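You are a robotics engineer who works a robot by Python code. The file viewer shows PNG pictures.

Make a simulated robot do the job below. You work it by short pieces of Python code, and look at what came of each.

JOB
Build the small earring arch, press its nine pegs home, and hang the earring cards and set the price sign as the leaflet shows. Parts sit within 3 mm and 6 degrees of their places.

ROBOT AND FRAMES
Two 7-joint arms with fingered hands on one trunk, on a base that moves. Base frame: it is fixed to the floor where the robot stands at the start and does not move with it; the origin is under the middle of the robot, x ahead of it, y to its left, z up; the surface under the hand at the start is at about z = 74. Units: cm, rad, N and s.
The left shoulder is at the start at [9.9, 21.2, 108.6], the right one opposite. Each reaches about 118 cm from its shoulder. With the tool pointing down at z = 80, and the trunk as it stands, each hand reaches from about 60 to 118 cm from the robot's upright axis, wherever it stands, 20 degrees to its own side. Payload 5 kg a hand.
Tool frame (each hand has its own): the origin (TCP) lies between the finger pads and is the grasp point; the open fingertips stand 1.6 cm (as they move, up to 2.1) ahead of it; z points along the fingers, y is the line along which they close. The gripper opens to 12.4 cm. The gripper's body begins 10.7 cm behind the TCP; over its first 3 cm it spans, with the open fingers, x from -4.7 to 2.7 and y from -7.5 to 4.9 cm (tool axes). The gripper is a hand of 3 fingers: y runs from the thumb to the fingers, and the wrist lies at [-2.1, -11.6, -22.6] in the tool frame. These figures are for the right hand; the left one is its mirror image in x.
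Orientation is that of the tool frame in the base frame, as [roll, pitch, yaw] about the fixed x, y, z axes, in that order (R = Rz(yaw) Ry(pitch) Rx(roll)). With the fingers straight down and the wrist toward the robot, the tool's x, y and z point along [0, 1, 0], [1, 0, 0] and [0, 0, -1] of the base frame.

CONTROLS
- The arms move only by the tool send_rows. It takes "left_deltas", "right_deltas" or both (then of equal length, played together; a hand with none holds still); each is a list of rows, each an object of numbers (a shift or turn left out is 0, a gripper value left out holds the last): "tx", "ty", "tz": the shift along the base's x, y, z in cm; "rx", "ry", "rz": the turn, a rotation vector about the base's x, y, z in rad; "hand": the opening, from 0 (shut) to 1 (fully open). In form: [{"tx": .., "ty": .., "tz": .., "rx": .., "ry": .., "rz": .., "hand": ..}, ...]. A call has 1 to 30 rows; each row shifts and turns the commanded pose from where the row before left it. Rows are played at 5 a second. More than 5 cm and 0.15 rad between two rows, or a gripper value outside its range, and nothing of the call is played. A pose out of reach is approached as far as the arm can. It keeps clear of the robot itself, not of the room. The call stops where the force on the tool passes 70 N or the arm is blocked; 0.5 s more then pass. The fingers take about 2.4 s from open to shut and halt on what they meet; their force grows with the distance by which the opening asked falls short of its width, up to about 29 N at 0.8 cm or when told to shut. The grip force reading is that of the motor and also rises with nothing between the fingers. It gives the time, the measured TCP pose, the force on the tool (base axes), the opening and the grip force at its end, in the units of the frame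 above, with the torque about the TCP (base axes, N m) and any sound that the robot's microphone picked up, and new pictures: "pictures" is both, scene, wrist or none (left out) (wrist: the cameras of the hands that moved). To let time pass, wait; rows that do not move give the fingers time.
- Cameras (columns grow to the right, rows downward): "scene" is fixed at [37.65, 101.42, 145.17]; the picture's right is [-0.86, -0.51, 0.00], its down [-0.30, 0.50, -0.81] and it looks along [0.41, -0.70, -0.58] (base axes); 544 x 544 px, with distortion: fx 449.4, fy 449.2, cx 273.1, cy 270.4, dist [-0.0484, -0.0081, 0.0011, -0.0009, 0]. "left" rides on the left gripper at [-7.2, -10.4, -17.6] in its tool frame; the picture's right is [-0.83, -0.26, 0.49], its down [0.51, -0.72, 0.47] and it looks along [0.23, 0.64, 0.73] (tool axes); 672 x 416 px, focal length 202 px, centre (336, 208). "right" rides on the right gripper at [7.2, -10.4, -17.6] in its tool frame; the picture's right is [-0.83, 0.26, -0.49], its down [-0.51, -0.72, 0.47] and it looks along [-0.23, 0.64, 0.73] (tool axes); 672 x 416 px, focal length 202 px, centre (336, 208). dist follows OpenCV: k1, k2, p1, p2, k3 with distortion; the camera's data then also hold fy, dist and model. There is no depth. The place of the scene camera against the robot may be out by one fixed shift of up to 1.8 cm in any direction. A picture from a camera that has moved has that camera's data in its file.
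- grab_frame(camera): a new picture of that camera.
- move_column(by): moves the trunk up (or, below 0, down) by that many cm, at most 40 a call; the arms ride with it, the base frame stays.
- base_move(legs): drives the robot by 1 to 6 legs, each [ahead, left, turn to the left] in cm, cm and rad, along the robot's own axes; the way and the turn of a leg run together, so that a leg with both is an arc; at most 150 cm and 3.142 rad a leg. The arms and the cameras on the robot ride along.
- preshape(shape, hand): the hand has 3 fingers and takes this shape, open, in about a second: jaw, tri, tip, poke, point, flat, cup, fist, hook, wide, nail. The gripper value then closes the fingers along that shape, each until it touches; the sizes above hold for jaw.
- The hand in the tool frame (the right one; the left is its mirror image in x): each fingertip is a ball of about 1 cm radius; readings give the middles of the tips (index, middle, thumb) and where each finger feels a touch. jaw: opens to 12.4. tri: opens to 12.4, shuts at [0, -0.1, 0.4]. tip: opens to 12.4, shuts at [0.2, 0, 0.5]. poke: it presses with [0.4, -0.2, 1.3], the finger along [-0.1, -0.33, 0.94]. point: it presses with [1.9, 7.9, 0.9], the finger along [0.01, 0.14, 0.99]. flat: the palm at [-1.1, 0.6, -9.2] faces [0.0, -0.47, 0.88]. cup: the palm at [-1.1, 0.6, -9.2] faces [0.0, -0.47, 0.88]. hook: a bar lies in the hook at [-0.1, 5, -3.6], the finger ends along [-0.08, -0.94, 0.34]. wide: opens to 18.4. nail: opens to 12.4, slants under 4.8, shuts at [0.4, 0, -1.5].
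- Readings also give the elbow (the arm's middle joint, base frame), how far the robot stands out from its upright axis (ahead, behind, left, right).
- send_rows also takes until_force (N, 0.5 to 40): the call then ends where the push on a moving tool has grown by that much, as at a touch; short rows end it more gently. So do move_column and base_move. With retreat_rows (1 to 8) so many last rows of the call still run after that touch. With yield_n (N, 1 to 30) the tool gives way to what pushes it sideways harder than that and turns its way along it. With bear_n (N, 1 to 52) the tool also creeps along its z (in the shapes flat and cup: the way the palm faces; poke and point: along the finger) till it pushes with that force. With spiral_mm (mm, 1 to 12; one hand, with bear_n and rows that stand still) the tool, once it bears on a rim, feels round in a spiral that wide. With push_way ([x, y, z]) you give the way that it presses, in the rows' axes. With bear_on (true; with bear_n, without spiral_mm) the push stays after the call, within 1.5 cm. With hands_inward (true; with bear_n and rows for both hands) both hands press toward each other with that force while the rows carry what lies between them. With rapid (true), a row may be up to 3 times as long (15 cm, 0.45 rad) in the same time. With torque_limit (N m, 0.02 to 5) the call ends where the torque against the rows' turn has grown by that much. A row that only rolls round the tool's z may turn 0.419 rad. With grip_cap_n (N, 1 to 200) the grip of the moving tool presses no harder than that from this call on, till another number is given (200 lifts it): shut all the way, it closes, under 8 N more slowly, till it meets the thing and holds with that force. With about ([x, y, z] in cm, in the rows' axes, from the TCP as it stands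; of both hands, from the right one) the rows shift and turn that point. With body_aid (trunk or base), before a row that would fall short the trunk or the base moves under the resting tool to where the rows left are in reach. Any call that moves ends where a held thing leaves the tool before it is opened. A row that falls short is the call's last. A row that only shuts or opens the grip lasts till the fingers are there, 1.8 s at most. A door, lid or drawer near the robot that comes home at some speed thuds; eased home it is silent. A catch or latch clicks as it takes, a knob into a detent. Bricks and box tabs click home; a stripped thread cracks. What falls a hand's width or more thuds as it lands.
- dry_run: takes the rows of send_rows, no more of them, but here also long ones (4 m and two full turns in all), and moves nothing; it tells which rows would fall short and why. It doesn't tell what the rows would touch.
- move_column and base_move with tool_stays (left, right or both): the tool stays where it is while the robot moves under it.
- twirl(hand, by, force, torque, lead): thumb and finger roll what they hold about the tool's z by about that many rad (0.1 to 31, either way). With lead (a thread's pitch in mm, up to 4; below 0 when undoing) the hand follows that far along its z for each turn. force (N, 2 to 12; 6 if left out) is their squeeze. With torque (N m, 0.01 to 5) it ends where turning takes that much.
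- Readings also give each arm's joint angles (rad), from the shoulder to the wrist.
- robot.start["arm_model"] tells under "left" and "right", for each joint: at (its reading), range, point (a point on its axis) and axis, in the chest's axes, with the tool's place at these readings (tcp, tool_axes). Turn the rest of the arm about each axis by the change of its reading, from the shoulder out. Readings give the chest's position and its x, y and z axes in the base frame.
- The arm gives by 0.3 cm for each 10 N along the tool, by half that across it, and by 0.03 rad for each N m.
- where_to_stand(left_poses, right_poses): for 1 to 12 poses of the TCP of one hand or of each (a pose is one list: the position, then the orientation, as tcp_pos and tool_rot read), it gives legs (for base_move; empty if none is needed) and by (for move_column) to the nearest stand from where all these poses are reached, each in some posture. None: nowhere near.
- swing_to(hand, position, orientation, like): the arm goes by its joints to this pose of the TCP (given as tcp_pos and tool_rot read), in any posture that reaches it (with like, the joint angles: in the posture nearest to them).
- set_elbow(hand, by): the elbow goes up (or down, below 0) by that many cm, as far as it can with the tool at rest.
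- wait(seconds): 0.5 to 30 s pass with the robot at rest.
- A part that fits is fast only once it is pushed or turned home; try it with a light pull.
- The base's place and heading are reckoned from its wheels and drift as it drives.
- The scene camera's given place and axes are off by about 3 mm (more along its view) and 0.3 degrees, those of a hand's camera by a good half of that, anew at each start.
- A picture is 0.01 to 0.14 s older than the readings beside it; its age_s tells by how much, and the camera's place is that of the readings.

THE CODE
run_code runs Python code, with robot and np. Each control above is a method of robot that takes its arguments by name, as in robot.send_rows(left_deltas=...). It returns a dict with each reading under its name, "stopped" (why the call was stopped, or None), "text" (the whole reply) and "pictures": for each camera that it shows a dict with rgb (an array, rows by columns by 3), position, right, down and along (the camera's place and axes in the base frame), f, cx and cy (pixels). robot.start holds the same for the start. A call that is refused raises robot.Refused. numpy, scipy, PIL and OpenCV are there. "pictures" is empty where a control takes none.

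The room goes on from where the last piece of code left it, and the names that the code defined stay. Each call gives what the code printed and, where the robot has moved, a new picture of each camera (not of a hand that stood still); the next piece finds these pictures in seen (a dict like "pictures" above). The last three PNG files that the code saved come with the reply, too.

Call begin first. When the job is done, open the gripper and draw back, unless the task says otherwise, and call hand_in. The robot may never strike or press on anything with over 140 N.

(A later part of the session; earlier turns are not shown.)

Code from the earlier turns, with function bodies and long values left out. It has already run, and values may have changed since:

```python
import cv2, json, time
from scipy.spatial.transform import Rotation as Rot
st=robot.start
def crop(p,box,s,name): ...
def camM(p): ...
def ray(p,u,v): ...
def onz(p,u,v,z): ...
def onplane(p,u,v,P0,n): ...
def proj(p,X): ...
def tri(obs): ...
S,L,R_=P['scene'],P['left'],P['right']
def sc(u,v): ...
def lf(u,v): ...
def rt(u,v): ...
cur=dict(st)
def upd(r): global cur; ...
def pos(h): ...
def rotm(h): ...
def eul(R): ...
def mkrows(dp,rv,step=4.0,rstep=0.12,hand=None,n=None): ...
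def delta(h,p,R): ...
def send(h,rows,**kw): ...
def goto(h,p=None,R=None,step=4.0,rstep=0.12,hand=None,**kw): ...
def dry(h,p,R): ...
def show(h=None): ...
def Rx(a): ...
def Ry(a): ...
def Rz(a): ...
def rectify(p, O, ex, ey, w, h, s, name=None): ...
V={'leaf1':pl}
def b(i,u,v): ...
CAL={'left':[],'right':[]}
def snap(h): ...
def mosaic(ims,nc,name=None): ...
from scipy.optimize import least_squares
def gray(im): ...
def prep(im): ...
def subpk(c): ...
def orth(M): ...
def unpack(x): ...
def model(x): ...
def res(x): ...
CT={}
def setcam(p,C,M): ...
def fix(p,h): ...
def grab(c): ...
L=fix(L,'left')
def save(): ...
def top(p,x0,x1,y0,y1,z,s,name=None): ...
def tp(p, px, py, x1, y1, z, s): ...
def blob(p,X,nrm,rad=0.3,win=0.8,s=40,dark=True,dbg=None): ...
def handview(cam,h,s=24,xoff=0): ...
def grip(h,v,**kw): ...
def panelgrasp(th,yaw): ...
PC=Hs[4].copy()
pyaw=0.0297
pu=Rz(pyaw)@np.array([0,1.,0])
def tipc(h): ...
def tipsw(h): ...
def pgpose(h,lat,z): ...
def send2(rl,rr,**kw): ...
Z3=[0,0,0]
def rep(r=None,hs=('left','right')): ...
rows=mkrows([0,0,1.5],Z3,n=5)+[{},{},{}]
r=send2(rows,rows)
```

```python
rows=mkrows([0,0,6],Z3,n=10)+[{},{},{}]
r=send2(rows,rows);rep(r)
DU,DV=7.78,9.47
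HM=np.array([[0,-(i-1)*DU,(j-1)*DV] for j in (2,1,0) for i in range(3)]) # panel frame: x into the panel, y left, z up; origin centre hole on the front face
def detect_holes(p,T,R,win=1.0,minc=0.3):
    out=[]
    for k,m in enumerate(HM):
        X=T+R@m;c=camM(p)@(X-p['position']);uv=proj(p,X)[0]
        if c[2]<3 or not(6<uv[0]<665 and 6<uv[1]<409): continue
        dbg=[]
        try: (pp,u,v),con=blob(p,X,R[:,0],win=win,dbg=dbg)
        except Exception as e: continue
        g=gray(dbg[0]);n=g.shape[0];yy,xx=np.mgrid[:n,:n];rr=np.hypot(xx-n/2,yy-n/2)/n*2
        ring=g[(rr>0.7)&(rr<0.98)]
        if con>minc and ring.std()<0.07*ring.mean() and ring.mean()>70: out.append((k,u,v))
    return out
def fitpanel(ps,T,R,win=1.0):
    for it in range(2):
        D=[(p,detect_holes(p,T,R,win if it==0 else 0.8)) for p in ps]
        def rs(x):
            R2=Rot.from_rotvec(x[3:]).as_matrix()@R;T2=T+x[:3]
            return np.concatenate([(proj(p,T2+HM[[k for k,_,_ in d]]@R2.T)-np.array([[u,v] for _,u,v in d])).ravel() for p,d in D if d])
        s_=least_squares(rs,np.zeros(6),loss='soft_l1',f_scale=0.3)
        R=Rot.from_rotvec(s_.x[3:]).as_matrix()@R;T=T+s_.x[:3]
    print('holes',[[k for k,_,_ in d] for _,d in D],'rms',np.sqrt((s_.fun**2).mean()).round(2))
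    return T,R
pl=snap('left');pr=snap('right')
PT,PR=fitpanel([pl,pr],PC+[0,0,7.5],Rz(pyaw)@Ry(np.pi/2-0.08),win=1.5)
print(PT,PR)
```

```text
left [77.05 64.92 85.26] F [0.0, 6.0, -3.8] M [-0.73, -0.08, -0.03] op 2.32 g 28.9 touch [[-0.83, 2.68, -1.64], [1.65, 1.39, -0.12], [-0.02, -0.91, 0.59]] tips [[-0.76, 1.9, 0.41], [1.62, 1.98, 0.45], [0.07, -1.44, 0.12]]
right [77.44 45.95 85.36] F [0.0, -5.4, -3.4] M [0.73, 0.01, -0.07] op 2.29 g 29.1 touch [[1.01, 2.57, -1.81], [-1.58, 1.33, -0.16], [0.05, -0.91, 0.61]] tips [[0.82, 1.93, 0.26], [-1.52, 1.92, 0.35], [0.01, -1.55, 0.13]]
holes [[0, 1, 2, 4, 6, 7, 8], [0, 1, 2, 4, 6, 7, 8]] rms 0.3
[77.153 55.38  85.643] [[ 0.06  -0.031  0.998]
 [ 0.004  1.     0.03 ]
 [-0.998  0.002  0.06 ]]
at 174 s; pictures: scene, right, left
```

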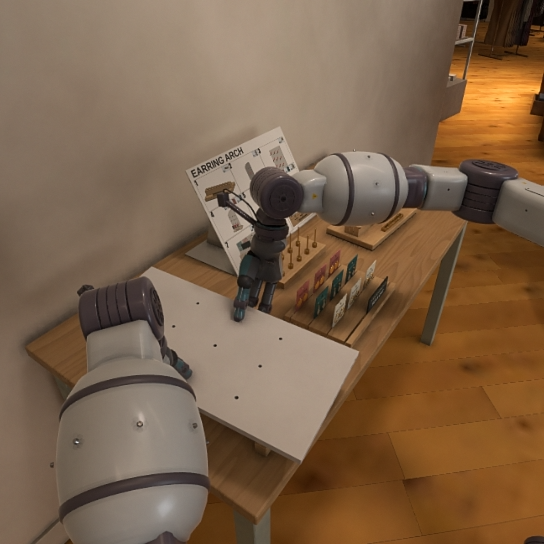

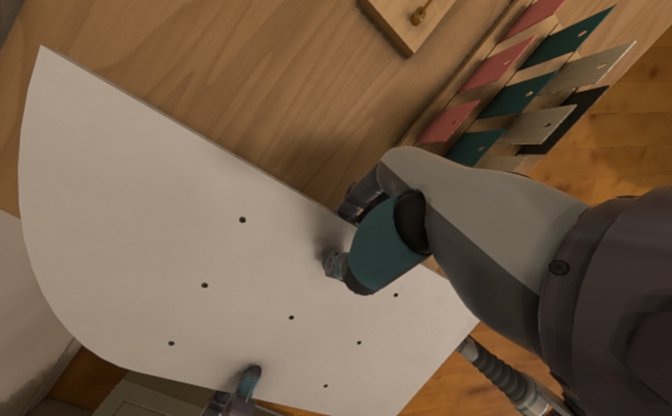

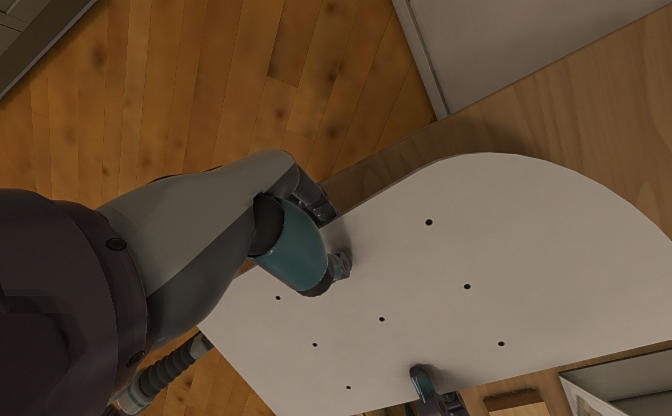

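```python
def rigid_rows(c,dp,rv,n):
    c=np.array(c,float);dp=np.array(dp,float);rv=np.array(rv,float);out={}
    for h in ['left','right']:
        a=pos(h)-c;rows=[];prev=pos(h)
        for i in range(1,n+1):
            q=c+dp*i/n+Rot.from_rotvec(rv*i/n).apply(a);d=q-prev;prev=q
            rows.append(dict(tx=float(d[0]),ty=float(d[1]),tz=float(d[2]),rx=float(rv[0]/n),ry=float(rv[1]/n),rz=float(rv[2]/n)))
        out[h]=rows
    return out['left'],out['right']
rows=mkrows([0,0,22],Z3,n=15)
print(robot.dry_run(left_deltas=rows,right_deltas=rows)['text'])
r=send2(rows,rows);rep(r);PT=PT+[0,0,22]
rv=Rot.from_matrix(PR.T).as_rotvec();print(rv)
rl,rr=rigid_rows(PT,[0,0,2],rv,30)
print(robot.dry_run(left_deltas=rl,right_deltas=rr)['text']);show()
```

```text
every row is in reach
left fingertips at the last pose, as now bent (base frame): [[77.7, 65.7, 105.9], [75.3, 65.6, 105.9], [77.0, 63.7, 108.6]]
right fingertips at the last pose, as now bent (base frame): [[78.2, 45.1, 105.8], [75.7, 45.1, 105.8], [77.4, 47.2, 108.6]]
left [ 77.    64.83 107.46] F [-0.5, 7.5, -3.3] M [-0.81, -0.05, 0.0] op 2.36 g 29.4 touch [[-0.89, 2.64, -1.74], [1.48, 1.34, -0.11], [-0.08, -0.94, 0.63]] tips [[-0.76, 1.9, 0.41], [1.46, 1.9, 0.34], [-0.07, -1.32, 0.08]]
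right [ 77.36  45.93 107.33] F [0.1, -7.3, -2.9] M [0.85, -0.01, -0.01] op 2.18 g 28.9 touch [[0.87, 2.61, -1.79], [-1.66, 1.25, -0.13], [0.06, -1.0, 0.56]] tips [[0.86, 2.0, 0.36], [-1.55, 1.87, 0.3], [0.16, -1.49, 0.12]]
[ 0.021 -1.511 -0.026]
right hand would fall short: row 29 (row 29: joint 5 at its end (1 is at the shoulder); short by 0.1 cm and 0.052 rad; another posture of the arm reaches the last pose; with body_aid the robot looks for a place from which the rows are in reach)
left fingertips at the last pose, as now bent (base frame): [[79.1, 65.7, 110.6], [78.9, 65.8, 108.3], [76.4, 63.7, 110.0]]
right fingertips at the last pose, as now bent (base frame): [[79.2, 45.1, 110.3], [78.9, 45.1, 107.9], [76.3, 47.2, 109.8]]
left [ 77.    64.83 107.46] [-2.264, -0.002, -3.114] F [-0.5, 7.5, -3.3] M [-0.81, -0.05, 0.0] open 2.36 grip 29.4 q [2.279, 0.637, -1.215, 1.421, 1.738, -1.805, 2.449] el [43.83, 101.26, 113.13]
right [ 77.36  45.93 107.33] [-2.261, 0.003, 0.029] F [0.1, -7.3, -2.9] M [0.85, -0.01, -0.01] open 2.18 grip 28.9 q [2.34, 0.609, -1.316, 1.388, -1.344, 1.754, -0.752] el [44.29, 8.45, 115.35]
at 178 s; pictures: scene, right, left
```

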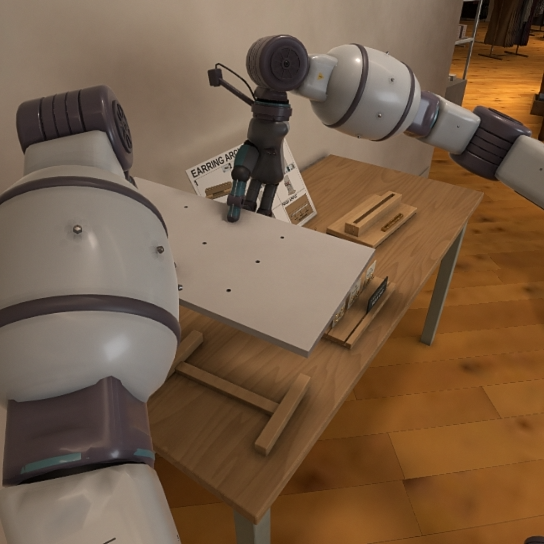

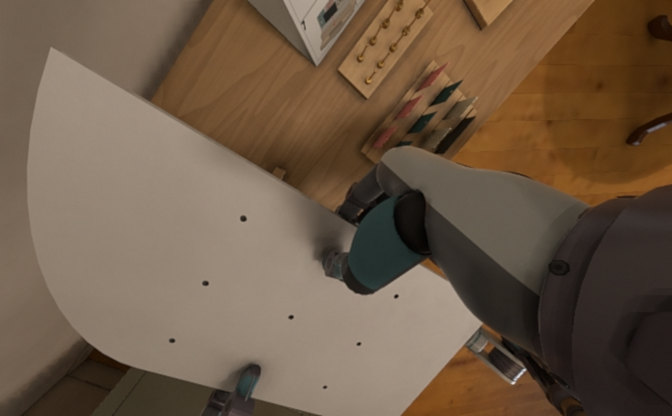

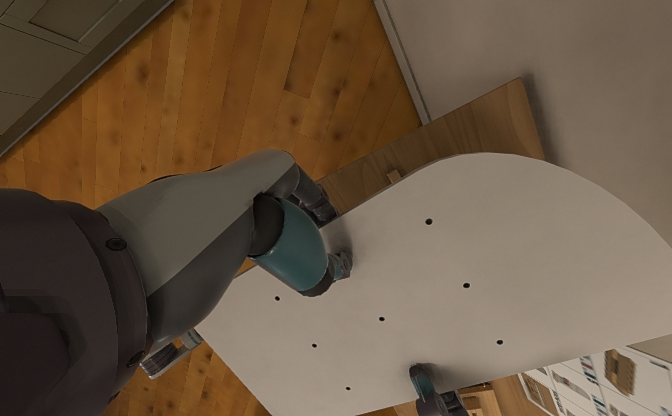

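```python
AM=st['arm_model']
def chest(): return np.array(cur['chest position'],float),orth(np.array(cur['chest axes'],float).T)
def fk(h,q,ch=None,full=False):
    m=AM[h];cp,cR=ch or chest();R=np.eye(3);t=np.zeros(3);pts=[];axs=[]
    for i in range(7):
        a=np.array(m['axis'][i],float);a/=np.linalg.norm(a);p0=np.array(m['point'][i],float)
        pts.append(cp+cR@(R@p0+t));axs.append(cR@R@a)
        Ri=Rot.from_rotvec(a*(q[i]-m['at'][i])).as_matrix()
        t=t+R@(p0-Ri@p0);R=R@Ri
    P_=cp+cR@(R@np.array(m['tcp'])+t);RR_=cR@R@orth(np.array(m['tool_axes'],float).T)
    return (P_,RR_,np.array(pts),np.array(axs)) if full else (P_,RR_)
for h in ['left','right']:
    P_,RR_,pts,_=fk(h,cur[h+'_joint angles'],full=True);print(P_-pos(h),Rot.from_matrix(RR_@rotm(h).T).as_rotvec(),pts)
def ik(h,p,R,q0,ch=None,elz=None,it=60):
    q=np.array(q0,float)
    for _ in range(it):
        P_,RR_,pts,axs=fk(h,q,ch,True)
        e=np.concatenate([(np.array(p)-P_)/30,Rot.from_matrix(R@RR_.T).as_rotvec()])
        J=np.vstack([np.cross(axs,P_-pts).T/30,axs.T])
        if elz is not None:
            Je=np.cross(axs,pts[3]-pts)[:,2]/30;Je[3:]=0;J=np.vstack([J,Je]);e=np.append(e,(elz-pts[3][2])/30)
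        if np.abs(e).max()<1e-4: break
        d=J.T@np.linalg.solve(J@J.T+1e-3*np.eye(len(e)),e);q+=d*min(1,0.4/np.abs(d).max())
    return q,np.abs(e).max(),pts
def margin(h,q):
    rg=np.array(AM[h]['range']);return np.minimum(q-rg[:,0],rg[:,1]-q)
np.set_printoptions(precision=2)
for h in ['left','right']:
  for dx,dz,elz in [(0,2,113),(0,2,100),(0,2,90),(0,-7,105),(0,-7,95),(0,-7,85),(10,-7,100),(10,-7,90)]:
    q=cur[h+'_joint angles'];e0=cur[h+'_elbow'][2]
    for f in np.linspace(0,1,11):
        Q=Rot.from_rotvec(rv*f).as_matrix()
        q,e,pts=ik(h,PT+np.array([dx,0,dz])*f+Q@(pos(h)-PT),Q@rotm(h),q,elz=e0+(elz-e0)*f)
    print(h,dx,dz,elz,q,round(e,3),margin(h,q).min().round(2))
```

```text
[-0.022 -0.056 -0.089] [-0.     0.001  0.003] [[  3.452  66.971 108.783]
 [  3.449  75.351 108.783]
 [ 14.945  83.895 109.683]
 [ 43.679 101.116 113.197]
 [ 55.317  94.358 118.808]
 [ 74.61   74.655 130.698]
 [ 74.638  73.39  125.34 ]]
[-0.083 -0.029  0.056] [-0.001 -0.001  0.002] [[  3.461  41.381 108.781]
 [  3.463  33.011 108.781]
 [ 15.126  24.797 110.414]
 [ 44.173   8.504 115.405]
 [ 55.922  15.528 120.43 ]
 [ 75.506  35.856 130.699]
 [ 75.456  37.128 125.343]]
left 0 2 113 [ 2.37  0.99 -1.76  2.14  0.06 -0.9   3.22] 0.0 -0.22
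left 0 2 100 [ 1.86  0.95 -1.16  2.14  0.15 -0.94  2.84] 0.0 0.17
left 0 2 90 [ 1.55  0.82 -0.77  2.14  0.2  -0.98  2.53] 0.0 0.37
left 0 -7 105 [ 2.08  0.99 -1.63  2.12 -0.14 -0.91  3.23] 0.0 -0.23
left 0 -7 95 [ 1.69  0.95 -1.16  2.12 -0.06 -0.88  2.92] 0.0 0.08
left 0 -7 85 [ 1.38  0.81 -0.76  2.12  0.03 -0.88  2.59] 0.0 0.39
left 10 -7 100 [ 1.92  0.86 -1.39  1.85 -0.07 -0.74  3.06] 0.0 -0.06
left 10 -7 90 [ 1.6   0.77 -0.96  1.85  0.03 -0.74  2.68] 0.0 0.32
right 0 2 113 [ 2.36  0.94 -1.76  2.14 -3.09  0.95  0.09] 0.0 -0.23
right 0 2 100 [ 1.88  0.91 -1.19  2.14 -3.02  0.98 -0.28] 0.0 -0.16
right 0 2 90 [ 1.58  0.78 -0.81  2.14 -2.98  1.02 -0.58] 0.0 -0.11
right 0 -7 105 [ 2.09  0.94 -1.64  2.12 -3.28  0.95  0.1 ] 0.0 -0.42
right 0 -7 95 [ 1.72  0.9  -1.2   2.12 -3.23  0.93 -0.19] 0.0 -0.36
right 0 -7 85 [ 1.41  0.78 -0.82  2.12 -3.15  0.91 -0.52] 0.0 -0.29
right 10 -7 100 [ 1.93  0.82 -1.41  1.85 -3.23  0.78 -0.06] 0.0 -0.37
right 10 -7 90 [ 1.62  0.74 -1.    1.85 -3.14  0.77 -0.42] 0.0 -0.28
at 178 s; pictures: none, as the robot has not moved
```

```python
for h in ['right','left']:
  for dx,dz,elz in [(0,5,80),(0,12,95),(0,12,85),(0,20,105),(0,20,95),(0,20,85),(10,12,90),(10,20,95),(18,12,95),(18,20,100)]:
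    q=cur[h+'_joint angles'];e0=cur[h+'_elbow'][2]
    for f in np.linspace(0,1,11):
        Q=Rot.from_rotvec(rv*f).as_matrix()
        q,e,pts=ik(h,PT+np.array([dx,0,dz])*f+Q@(pos(h)-PT),Q@rotm(h),q,elz=e0+(elz-e0)*f)
    print(h,dx,dz,elz,q,round(e,3),margin(h,q).min().round(2))
for dx,dz in [(0,12),(0,20),(8,15)]:
    rl,rr=rigid_rows(PT,[dx,0,dz],rv,30)
    print(dx,dz,robot.dry_run(left_deltas=rl,right_deltas=rr)['text'][:300])
```

```text
right 0 5 80 [ 1.39  0.5  -0.44  2.14 -2.91  1.13 -1.  ] 0.0 -0.04
right 0 12 95 [ 1.75  0.75 -0.77  2.11 -2.8   1.12 -0.67] 0.0 0.07
right 0 12 85 [ 1.54  0.5  -0.45  2.11 -2.83  1.23 -1.  ] 0.0 0.03
right 0 20 105 [ 2.03  0.8  -0.94  2.06 -2.65  1.13 -0.59] 0.0 0.21
right 0 20 95 [ 1.78  0.6  -0.58  2.06 -2.71  1.26 -0.87] 0.0 0.16
right 0 20 85 [ 1.6   0.18 -0.19  2.06 -2.86  1.44 -1.34] 0.0 -0.0
right 10 12 90 [ 1.67  0.52 -0.59  1.84 -2.8   1.03 -0.96] 0.0 0.06
right 10 20 95 [ 1.81  0.49 -0.57  1.79 -2.72  1.11 -1.01] 0.0 0.14
right 18 12 95 [ 1.81  0.52 -0.74  1.6  -2.77  0.86 -0.92] 0.0 0.09
right 18 20 100 [ 1.93  0.5  -0.73  1.54 -2.68  0.92 -0.97] 0.0 0.18
left 0 5 80 [ 1.37  0.53 -0.39  2.14  0.28 -1.11  2.1 ] 0.0 0.38
left 0 12 95 [ 1.73  0.79 -0.73  2.11  0.38 -1.09  2.44] 0.0 0.4
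left 0 12 85 [ 1.52  0.53 -0.41  2.11  0.36 -1.21  2.11] 0.0 0.4
left 0 20 105 [ 2.02  0.85 -0.92  2.06  0.53 -1.09  2.53] 0.0 0.46
left 0 20 95 [ 1.77  0.64 -0.55  2.06  0.48 -1.24  2.24] 0.0 0.46
left 0 20 85 [ 1.6   0.2  -0.15  2.06  0.32 -1.44  1.77] 0.0 0.46
left 10 12 90 [ 1.66  0.55 -0.56  1.84  0.38 -1.01  2.15] 0.0 0.67
left 10 20 95 [ 1.8   0.52 -0.55  1.79  0.46 -1.1   2.1 ] 0.0 0.72
left 18 12 95 [ 1.8   0.55 -0.72  1.6   0.42 -0.84  2.19] 0.0 0.82
left 18 20 100 [ 1.93  0.53 -0.71  1.55  0.51 -0.91  2.13] 0.0 0.87
0 12 every row is in reach
left fingertips at the last pose, as now bent (base frame): [[79.1, 65.7, 120.6], [78.9, 65.8, 118.3], [76.4, 63.7, 120.0]]
right fingertips at the last pose, as now bent (base frame): [[79.2, 45.1, 120.5], [78.9, 45.1, 118.1], [76.3, 47.2, 120.0]]
0 20 every row is in reach
left fingertips at the last pose, as now bent (base frame): [[79.1, 65.7, 128.6], [78.9, 65.8, 126.3], [76.4, 63.7, 128.0]]
right fingertips at the last pose, as now bent (base frame): [[79.2, 45.1, 128.3], [78.9, 45.1, 125.9], [76.3, 47.2, 127.8]]
8 15 every row is in reach
left fingertips at the last pose, as now bent (base frame): [[87.0, 65.7, 123.6], [86.8, 65.8, 121.3], [84.3, 63.7, 123.0]]
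right fingertips at the last pose, as now bent (base frame): [[87.2, 45.1, 123.5], [86.9, 45.1, 121.1], [84.3, 47.2, 123.0]]
at 178 s; pictures: scene
```

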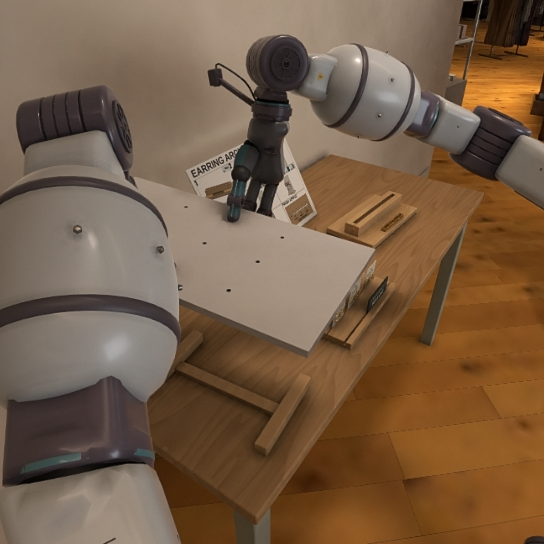

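```python
rl,rr=rigid_rows(PT,[0,0,18],rv,45)
r=send2(rl,rr);rep(r);show()
PT=PT+[0,0,18];PR=np.eye(3)
pl=snap('left');pr=snap('right')
PT,PR=fitpanel([pl,pr],PT,PR,win=1.2);print(PT,Rot.from_matrix(PR).as_rotvec()*1000)
```

```text
left [ 77.3   64.85 125.61] F [-0.1, 8.6, -3.6] M [-0.15, 0.01, -0.9] op 2.38 g 29.2 touch [[-0.91, 2.59, -1.72], [1.56, 1.37, -0.1], [-0.08, -0.93, 0.63]] tips [[-0.86, 2.01, 0.35], [1.46, 1.9, 0.34], [-0.07, -1.32, 0.08]]
right [ 77.41  45.9  125.47] F [-0.4, -9.0, -3.6] M [0.2, 0.01, 0.97] op 2.34 g 28.8 touch [[1.04, 2.48, -1.8], [-1.61, 1.31, -0.23], [0.1, -0.99, 0.53]] tips [[0.93, 1.91, 0.42], [-1.43, 1.95, 0.32], [0.1, -1.51, 0.05]]
left [ 77.3   64.85 125.61] [-2.271, 1.503, 3.135] F [-0.1, 8.6, -3.6] M [-0.15, 0.01, -0.9] open 2.38 grip 29.2 q [2.18, 0.925, -1.159, 2.077, 0.499, -1.019, 2.698] el [34.88, 111.87, 109.43]
right [ 77.41  45.9  125.47] [-2.127, -1.499, -0.136] F [-0.4, -9.0, -3.6] M [0.2, 0.01, 0.97] open 2.34 grip 28.8 q [2.262, 0.902, -1.265, 2.077, -2.669, 1.028, -0.356] el [35.77, -2.25, 111.81]
holes [[0, 1, 2, 4, 6, 7, 8], [0, 1, 2, 4, 6, 7, 8]] rms 0.37
[ 76.87  55.25 125.76] [-4.06 27.56 -3.79]
at 188 s; pictures: scene, right, left
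```

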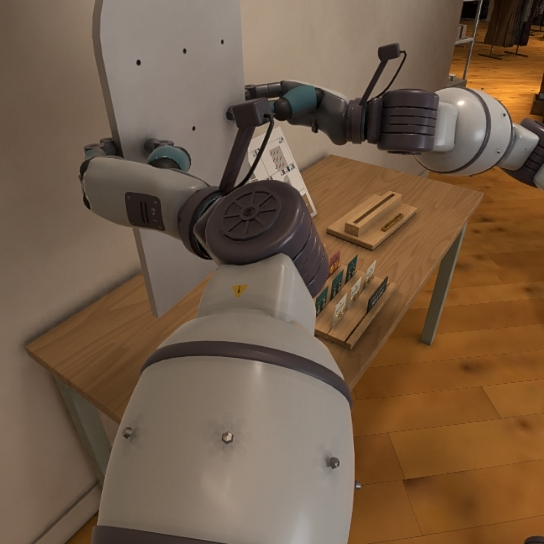

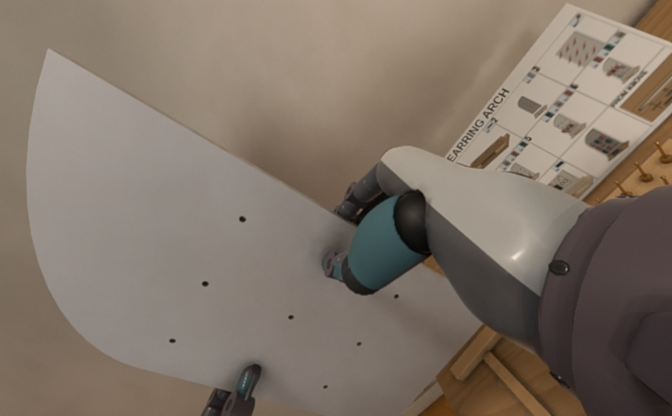

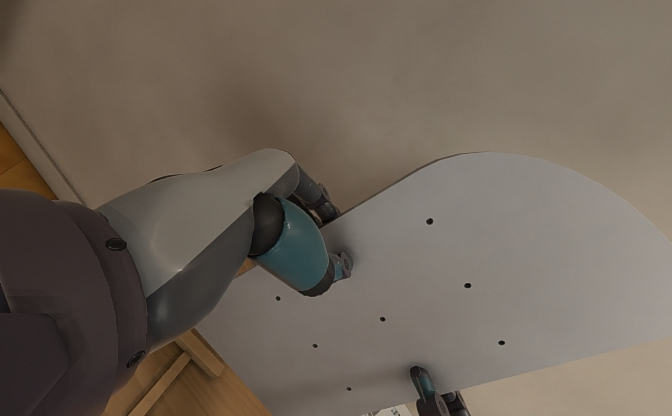

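```python
h0=pos('right').copy();R0=rotm('right').copy()
relT=R0.T@(PT-h0);relR=R0.T@PR
r=upd(robot.base_move(legs=[[-2.3,-65.5,0],[0,0,-0.155]]));print(r['stopped'],cur['robot x, y, heading']);rep(r)
pl=snap('left');pr=snap('right')
PT,PR=fitpanel([pl,pr],pos('right')+rotm('right')@relT,rotm('right')@relR,win=1.2);print(PT,Rot.from_matrix(PR).as_rotvec()*1000)
```

```text
None [-8.56, -12.11, -0.156]
left [ 75.69 -14.6  125.74] F [1.9, 7.9, -2.1] M [-0.19, 0.09, -0.82] op 2.41 g 29.4 touch [[-1.07, 2.43, -1.7], [1.79, 1.35, -0.08], [-0.23, -0.97, 0.6]] tips [[-0.95, 1.88, 0.36], [1.68, 1.9, 0.24], [-0.08, -1.54, 0.13]]
right [ 72.54 -33.37 125.51] F [-2.1, -8.1, -3.1] M [0.17, -0.03, 0.96] op 2.27 g 29.0 touch [[1.05, 2.48, -1.83], [-1.66, 1.35, -0.09], [0.1, -0.97, 0.63]] tips [[0.94, 1.93, 0.23], [-1.61, 1.85, 0.26], [0.09, -1.47, 0.18]]
holes [[0, 1, 2, 4, 6, 7, 8], [0, 1, 2, 4, 6, 7, 8]] rms 0.47
[ 73.62 -23.94 125.79] [  -1.62   21.59 -156.87]
at 197 s; pictures: scene, right, left
```

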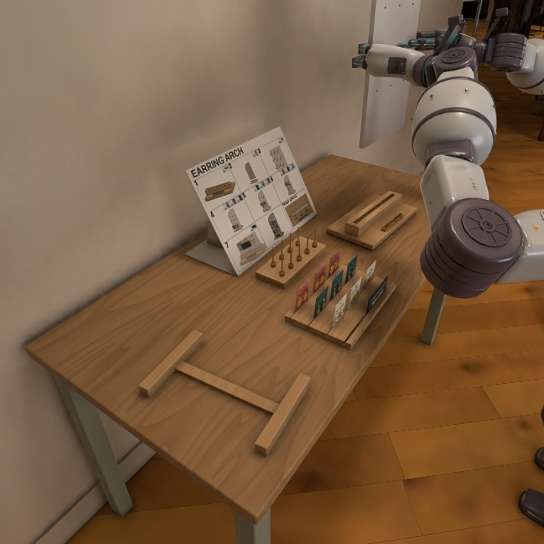

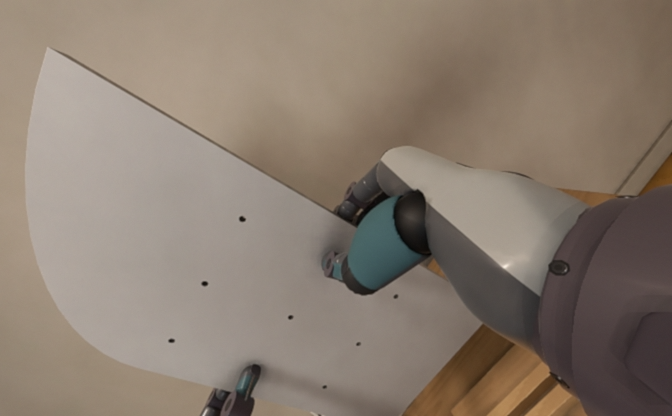

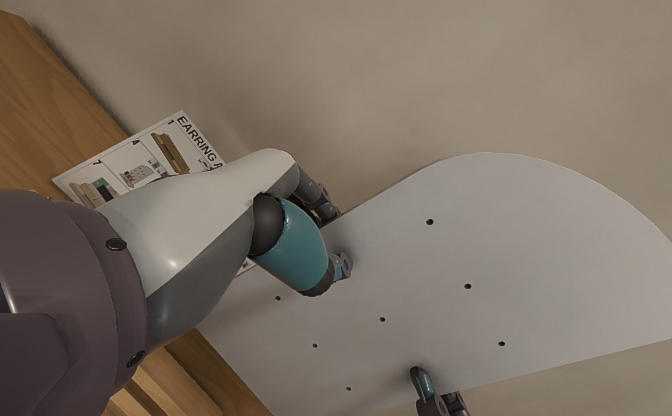

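```python
relT=rotm('right').T@(PT-pos('right'));relR=rotm('right').T@PR
r=upd(robot.move_column(by=-15));print(r['stopped'],cur['chest position'],cur['chest axes']);rep(r);show()
from scipy.ndimage import map_coordinates, gaussian_filter1d
def edge_meas(p,A,B,n=12,sr=3.0,pol=0,sig=0.7,ming=2.0,g=None):
    # returns list of (t, u, v, strength): image points on the edge near the projected segment
    if g is None: g=gray(p['rgb'])
    out=[];A=np.array(A);B=np.array(B)
    for t in (np.arange(n)+.5)/n:
        X=A+(B-A)*t
        if (camM(p)@(X-p['position']))[2]<3: continue
        uv,uv2=proj(p,[X,X+(B-A)*0.01]);d=uv2-uv;d/=np.linalg.norm(d);nn=np.array([-d[1],d[0]])
        if not(5<uv[0]<g.shape[1]-6 and 5<uv[1]<g.shape[0]-6): continue
        if 'h' in p and HMASK[p['h']][int(uv[1]),int(uv[0])]: continue
        ss=np.arange(-sr-2,sr+2.01,0.1)
        pr_=np.mean([map_coordinates(g,[uv[1]+nn[1]*ss+d[1]*k,uv[0]+nn[0]*ss+d[0]*k],order=1) for k in np.arange(-2,2.1,0.5)],0)
        dg=gaussian_filter1d(pr_,sig*10,order=1)*10
        a=np.abs(dg) if pol==0 else dg*pol
        a=np.where(np.abs(ss)<=sr,a,-1);i=a.argmax()
        if a[i]<ming or abs(ss[i])>sr-0.15: continue
        out.append((t,*(uv+nn*ss[i]),a[i]))
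    return out
HMASK={}
m=np.zeros((416,672),np.uint8)
cv2.fillPoly(m,[np.array([(0,182),(95,202),(255,143),(295,147),(352,228),(360,280),(310,298),(250,268),(152,356),(110,416),(0,416)])],1)
HMASK['left']=m>0;HMASK['right']=m[:,::-1]>0
def line_res(p,A,B,meas):
    # distance in px of measured points from the projected line
    if len(meas)==0: return np.zeros(0)
    m=np.array(meas);A=np.array(A);B=np.array(B)
    X=A+(B-A)*m[:,:1];uv=proj(p,X);d=proj(p,X+(B-A)*0.01)-uv;d/=np.linalg.norm(d,axis=1)[:,None]
    e=m[:,1:3]-uv;return e[:,1]*d[:,0]-e[:,0]*d[:,1]
def standview(p,c,yaw,z,s=22,w=34,h=20,name=None):
    ex=Rz(yaw)@np.array([0,-1.,0]);ey=Rz(yaw)@np.array([-1.,0,0])
    return rectify(p,np.array([c[0],c[1],z])-ex*w/2-ey*h/2,ex,ey,w,h,s,name)
mosaic([standview(p,[74.1,-22.9],-0.152,78.8,s=14) for p in CAL['right']+[V['base3'],L]],4,'a.png');
```

```text
the arm was blocked (no touch is felt but through what it carries); the commanded pose is now the measured one [2.79, -13.96, 97.93] [[0.7318, -0.1106, -0.6725], [0.1495, 0.9888, 0.0001], [0.665, -0.1006, 0.7401]]
left [ 76.11 -14.   112.76] F [1.8, 3.9, -4.3] M [-0.16, 0.09, -0.79] op 2.39 g 29.3 touch [[-1.0, 2.37, -1.74], [1.68, 1.26, -0.18], [-0.12, -1.02, 0.54]] tips [[-0.89, 1.69, 0.3], [1.59, 1.77, 0.25], [-0.08, -1.54, 0.13]]
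right [ 73.24 -33.   112.39] F [-0.6, -4.9, -3.7] M [0.23, -0.15, 0.79] op 2.24 g 29.0 touch [[1.07, 2.4, -1.93], [-1.52, 1.22, -0.22], [0.19, -1.03, 0.57]] tips [[0.96, 1.79, 0.3], [-1.62, 1.72, 0.29], [0.06, -1.65, 0.23]]
left [ 76.11 -14.   112.76] [-2.182, 1.498, 3.05] F [1.8, 3.9, -4.3] M [-0.16, 0.09, -0.79] open 2.39 grip 29.3 q [1.751, 0.593, -0.433, 2.145, 0.471, -1.29, 2.175] el [46.69, 26.64, 77.94]
right [ 73.24 -33.   112.39] [-2.137, -1.496, -0.246] F [-0.6, -4.9, -3.7] M [0.23, -0.15, 0.79] open 2.24 grip 29.0 q [2.0, 0.805, -0.817, 2.147, -2.665, 1.157, -0.627] el [29.9, -72.63, 88.4]
at 199 s; pictures: scene, right, left, a.png
```

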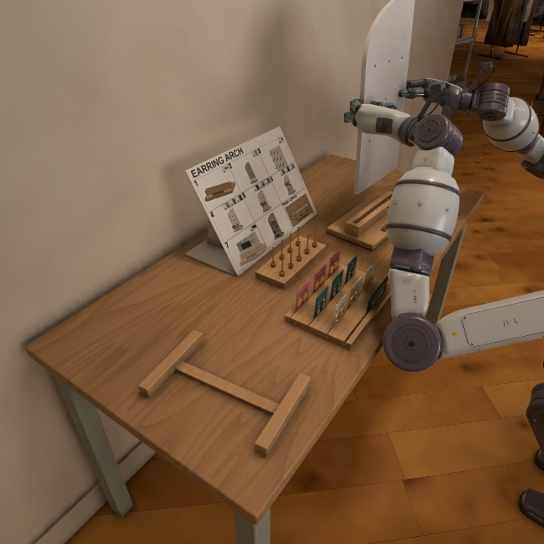

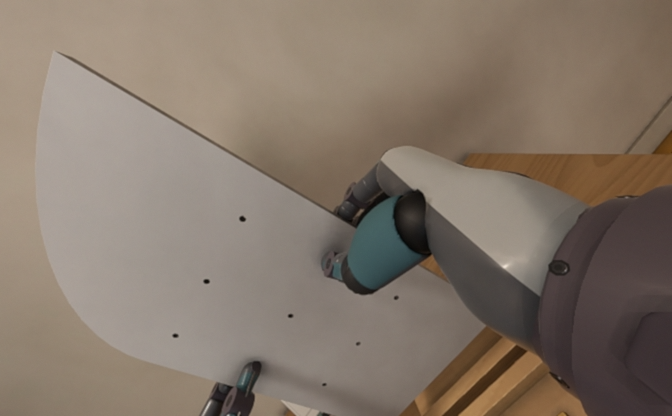

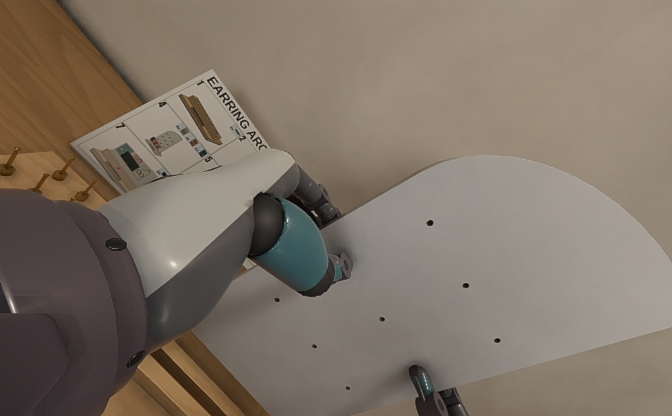

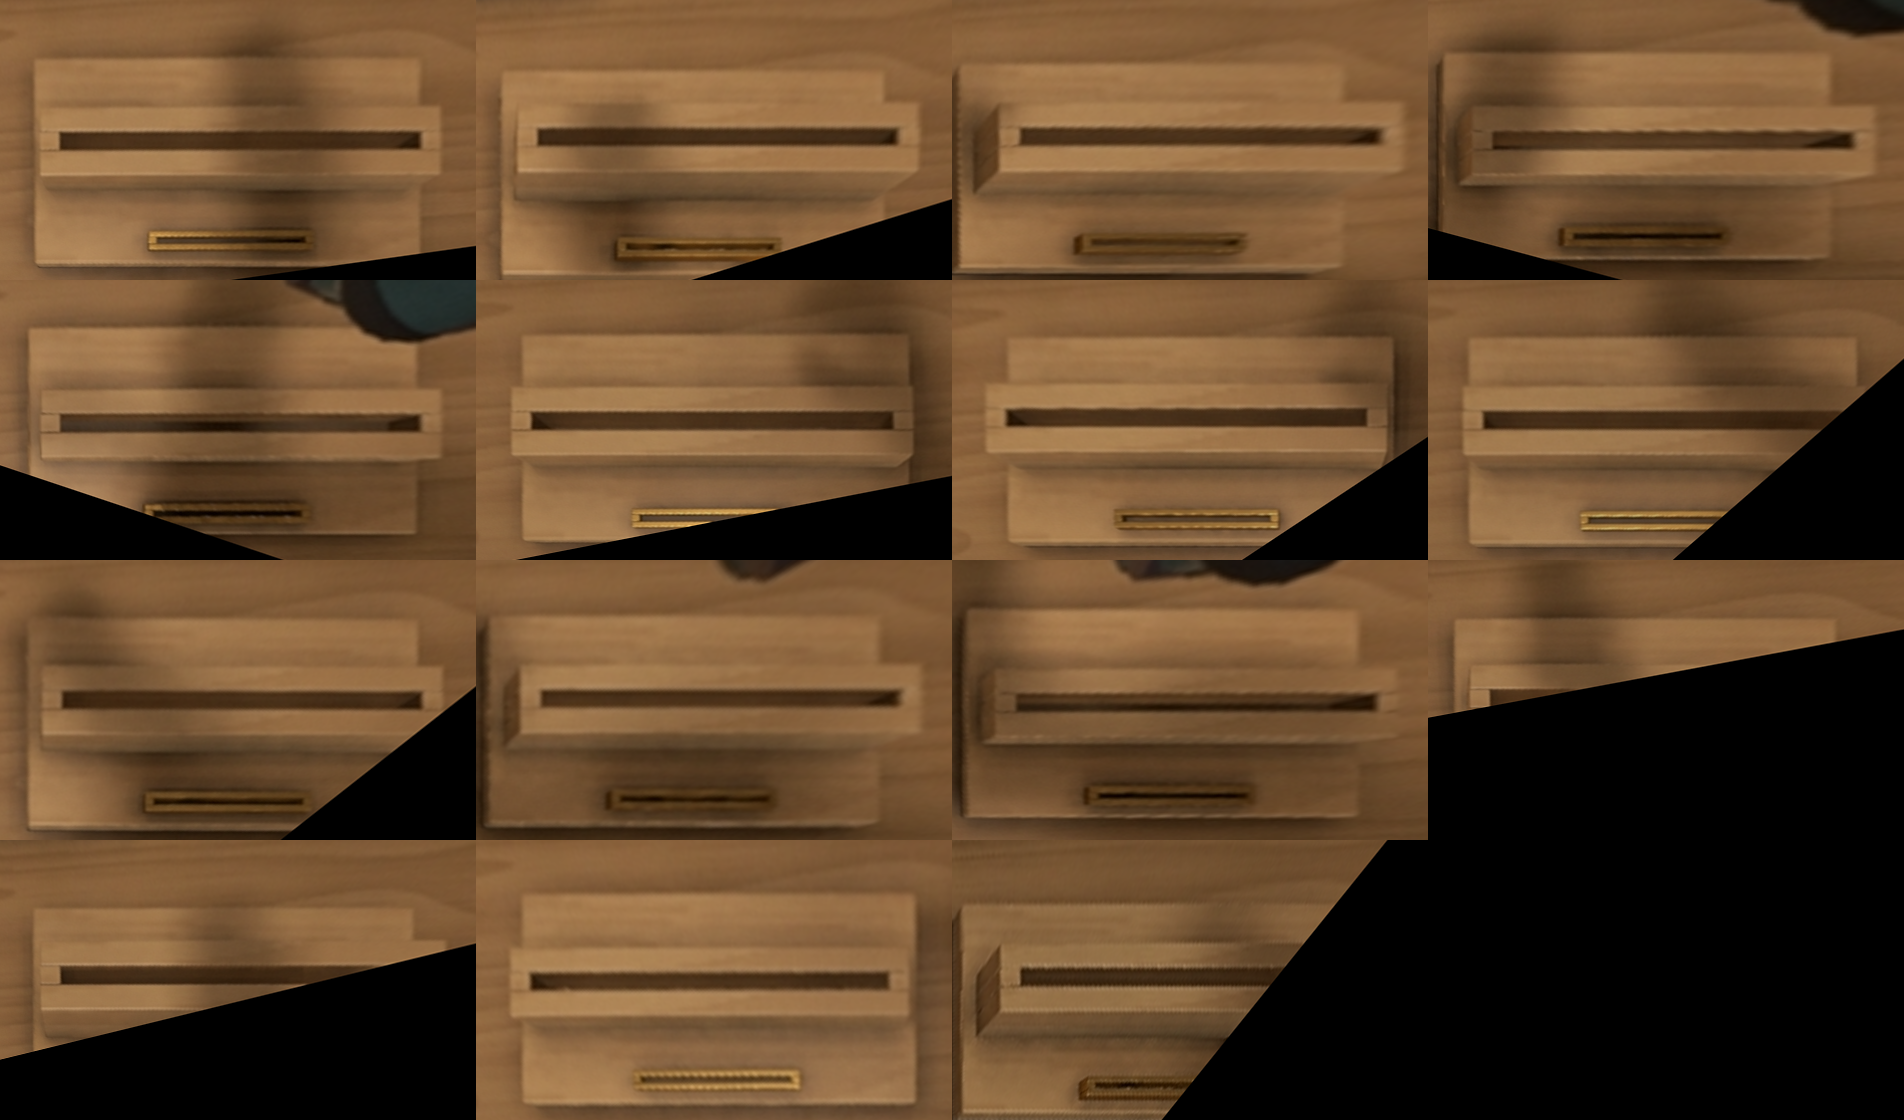

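```python
print(r['text'])
s1=grab('scene')
a=cv2.resize(S['rgb'][230:400,260:470],None,fx=4,fy=4,interpolation=cv2.INTER_CUBIC);b_=cv2.resize(s1['rgb'][230:400,260:470],None,fx=4,fy=4,interpolation=cv2.INTER_CUBIC)
mosaic([a,b_],2,'a.png')
print(fk('left',cur['left_joint angles'],full=True)[2])
```

```text
t: 199.0
left_tcp_pos: [76.11, -14.0, 112.76]
left_tool_rot: [-2.182, 1.498, 3.05]
left_wrist_force: [1.8, 3.9, -4.3]
left_moment: [-0.16, 0.09, -0.79]
left_opening: 2.39
left_grip_force: 29.3
left_shape: jaw
left_fingertips: [[-0.89, 1.69, 0.3], [1.59, 1.77, 0.25], [-0.08, -1.54, 0.13]]
left_touch: [[-1.0, 2.37, -1.74], [1.68, 1.26, -0.18], [-0.12, -1.02, 0.54]]
left_joint angles: [1.751, 0.593, -0.433, 2.145, 0.471, -1.29, 2.175]
left_elbow: [46.69, 26.64, 77.94]
right_tcp_pos: [73.24, -33.0, 112.39]
right_tool_rot: [-2.137, -1.496, -0.246]
right_wrist_force: [-0.6, -4.9, -3.7]
right_moment: [0.23, -0.15, 0.79]
right_opening: 2.24
right_grip_force: 29.0
right_shape: jaw
right_fingertips: [[0.96, 1.79, 0.3], [-1.62, 1.72, 0.29], [0.06, -1.65, 0.23]]
right_touch: [[1.07, 2.4, -1.93], [-1.52, 1.22, -0.22], [0.19, -1.03, 0.57]]
right_joint angles: [2.0, 0.805, -0.817, 2.147, -2.665, 1.157, -0.627]
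right_elbow: [29.9, -72.63, 88.4]
the left forearm leant on something, up to 47 N
trunk travel left (down, up): [-16.1, 40.3]
robot x, y, heading: [-8.53, -12.08, -0.154]
stands out: [87.8, 30.5, 55.8, 63.1]
chest position: [2.79, -13.96, 97.93]
chest axes: [[0.7318, -0.1106, -0.6725], [0.1495, 0.9888, 0.0001], [0.665, -0.1006, 0.7401]]
stops so far: 1
stopped: the arm was blocked (no touch is felt but through what it carries); the commanded pose is now the measured one
[[  6.17  -1.53  96.59]
 [  7.42   6.75  96.59]
 [ 18.6   13.18  90.29]
 [ 46.93  26.56  77.92]
 [ 51.85  18.32  88.89]
 [ 54.76  -0.22 112.34]
 [ 59.81  -2.39 111.96]]
at 199 s; pictures: a.png
```

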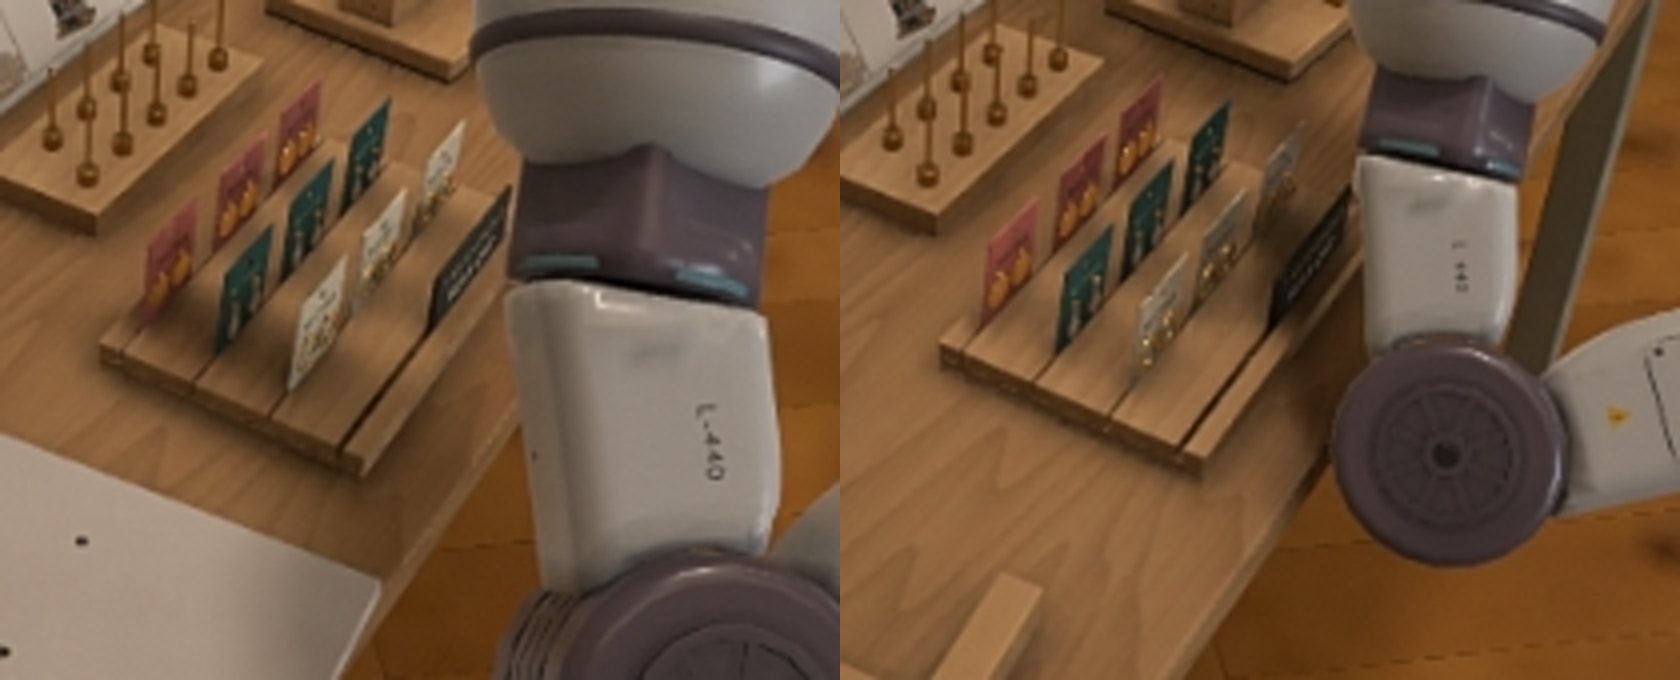

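```python
r=upd(robot.set_elbow(hand='left',by=16));print(r['stopped']);rep(r);show()
def notes(r):
    for l in r['text'].split('\n'):
        if ':' not in l or l.startswith(('sound','stops')) or 'leant' in l or 'heard' in l: print('  !',l)
notes(r)
```

```text
None
left [ 76.08 -14.04 112.91] F [1.5, 4.9, -3.2] M [-0.16, 0.11, -0.75] op 2.42 g 29.0 touch [[-0.93, 2.4, -1.7], [1.6, 1.32, -0.26], [-0.07, -1.03, 0.54]] tips [[-0.89, 1.69, 0.3], [1.59, 1.77, 0.25], [-0.08, -1.54, 0.13]]
right [ 72.98 -32.98 112.45] F [-0.7, -4.6, -3.1] M [0.21, -0.12, 0.9] op 2.16 g 29.1 touch [[1.09, 2.46, -1.8], [-1.6, 1.21, -0.16], [0.12, -0.98, 0.68]] tips [[0.92, 1.85, 0.38], [-1.64, 1.82, 0.22], [0.06, -1.65, 0.23]]
left [ 76.08 -14.04 112.91] [-2.271, 1.494, 2.964] F [1.5, 4.9, -3.2] M [-0.16, 0.11, -0.75] open 2.42 grip 29.0 q [2.129, 0.922, -0.97, 2.145, 0.522, -1.075, 2.604] el [43.52, 38.02, 93.24]
right [ 72.98 -32.98 112.45] [-2.1, -1.498, -0.281] F [-0.7, -4.6, -3.1] M [0.21, -0.12, 0.9] open 2.16 grip 29.1 q [1.998, 0.805, -0.817, 2.147, -2.665, 1.155, -0.625] el [29.89, -72.49, 88.17]
  ! stops so far: 1
at 201 s; pictures: scene
```

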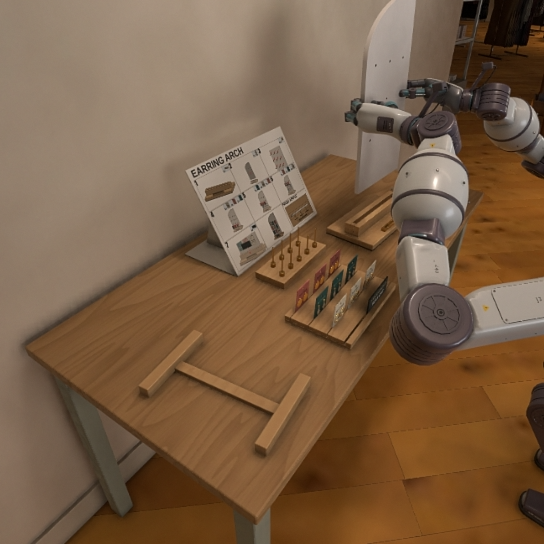

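```python
def boxd(X,c,half,yaw):
    d=np.abs((np.atleast_2d(X)-np.array(c))@Rz(yaw))-np.array(half)
    return np.linalg.norm(np.maximum(d,0),axis=1)+np.minimum(d.max(1),0)
BOX={'table':([83,-3,37],[32.5,73,37],-0.078),'cards':([65.5,19,78],[9.5,13,4.6],-0.06),'pegs':([85,10.5,78],[5,11.5,4.3],-0.06),'leaflet':([102,1.5,87],[9.5,21.5,14],-0.078),'wall':([130,0,100],[12,300,100],-0.078)}
def armspheres(h,q,ch=None):
    P_,R,pts,_=fk(h,q,ch,True);S_=[];r_=[]
    for f in np.linspace(0.3,1,6): S_.append(pts[2]+(pts[3]-pts[2])*f);r_.append(6.0 if f<1 else 7.5)
    for f,rad in [(0.15,6),(0.3,6),(0.45,6.8),(0.6,7.8),(0.72,7.5),(0.85,5.5),(1,6)]: S_.append(pts[3]+(pts[5]-pts[3])*f);r_.append(rad)
    S_.append(P_+R@CT[h][0]);r_.append(2.5)
    sx=1 if h=='right' else -1
    S_.append(P_+R@np.array([-1.5*sx,-7,-16.5]));r_.append(4)
    S_.append(P_+R@np.array([-1*sx,-1,-12.5]));r_.append(4)
    return np.array(S_),np.array(r_)
def clear(h,q=None,ch=None):
    S_,r_=armspheres(h,cur[h+'_joint angles'] if q is None else q,ch);o={}
    for k,bx in BOX.items():
        d=boxd(S_,*bx)-r_;o[k]=(round(float(d.min()),1),int(d.argmin()))
    k=min(o,key=lambda k:o[k][0]);return k,*o[k]
print(clear('left',[1.751, 0.593, -0.433, 2.145, 0.471, -1.29, 2.175]),clear('left'),clear('right'))
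relT=rotm('right').T@(np.array([74.2,-23.5,112.9])-pos('right'))
r=upd(robot.base_move(legs=[[-14,0,0]]));print(r['stopped']);notes(r)
fw=Rz(-0.155)@np.array([1.,0,0])
for i in range(2):
    rows=mkrows(fw*7,Z3,n=7);r=send2(rows,rows);notes(r);print(clear('left'),clear('right'))
rep(r);show()
```

```text
('table', -0.4, 5) ('cards', 10.3, 5) ('table', 13.3, 5)
None
  ! stops so far: 1
  ! stops so far: 1
('cards', 18.5, 9) ('table', 23.0, 5)
  ! stops so far: 1
('cards', 16.2, 9) ('table', 21.3, 5)
left [ 75.77 -14.09 112.79] F [1.5, 4.5, -3.3] M [-0.17, 0.07, -0.78] op 2.37 g 29.3 touch [[-1.0, 2.43, -1.72], [1.69, 1.21, -0.19], [-0.11, -0.97, 0.66]] tips [[-0.89, 1.69, 0.3], [1.55, 1.82, 0.26], [-0.08, -1.54, 0.13]]
right [ 72.79 -32.99 112.49] F [-0.3, -3.9, -3.1] M [0.22, -0.05, 0.83] op 2.21 g 28.6 touch [[1.16, 2.47, -1.91], [-1.54, 1.15, -0.26], [0.09, -0.92, 0.65]] tips [[0.92, 1.85, 0.38], [-1.63, 1.75, 0.26], [0.14, -1.5, 0.21]]
left [ 75.77 -14.09 112.79] [-2.251, 1.495, 2.981] F [1.5, 4.5, -3.3] M [-0.17, 0.07, -0.78] open 2.37 grip 29.3 q [2.161, 0.766, -1.025, 1.772, 0.524, -0.873, 2.468] el [34.0, 33.93, 93.21]
right [ 72.79 -32.99 112.49] [-2.133, -1.497, -0.249] F [-0.3, -3.9, -3.1] M [0.22, -0.05, 0.83] open 2.21 grip 28.6 q [2.051, 0.67, -0.874, 1.773, -2.66, 0.935, -0.759] el [20.54, -65.88, 88.84]
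at 206 s; pictures: scene
```

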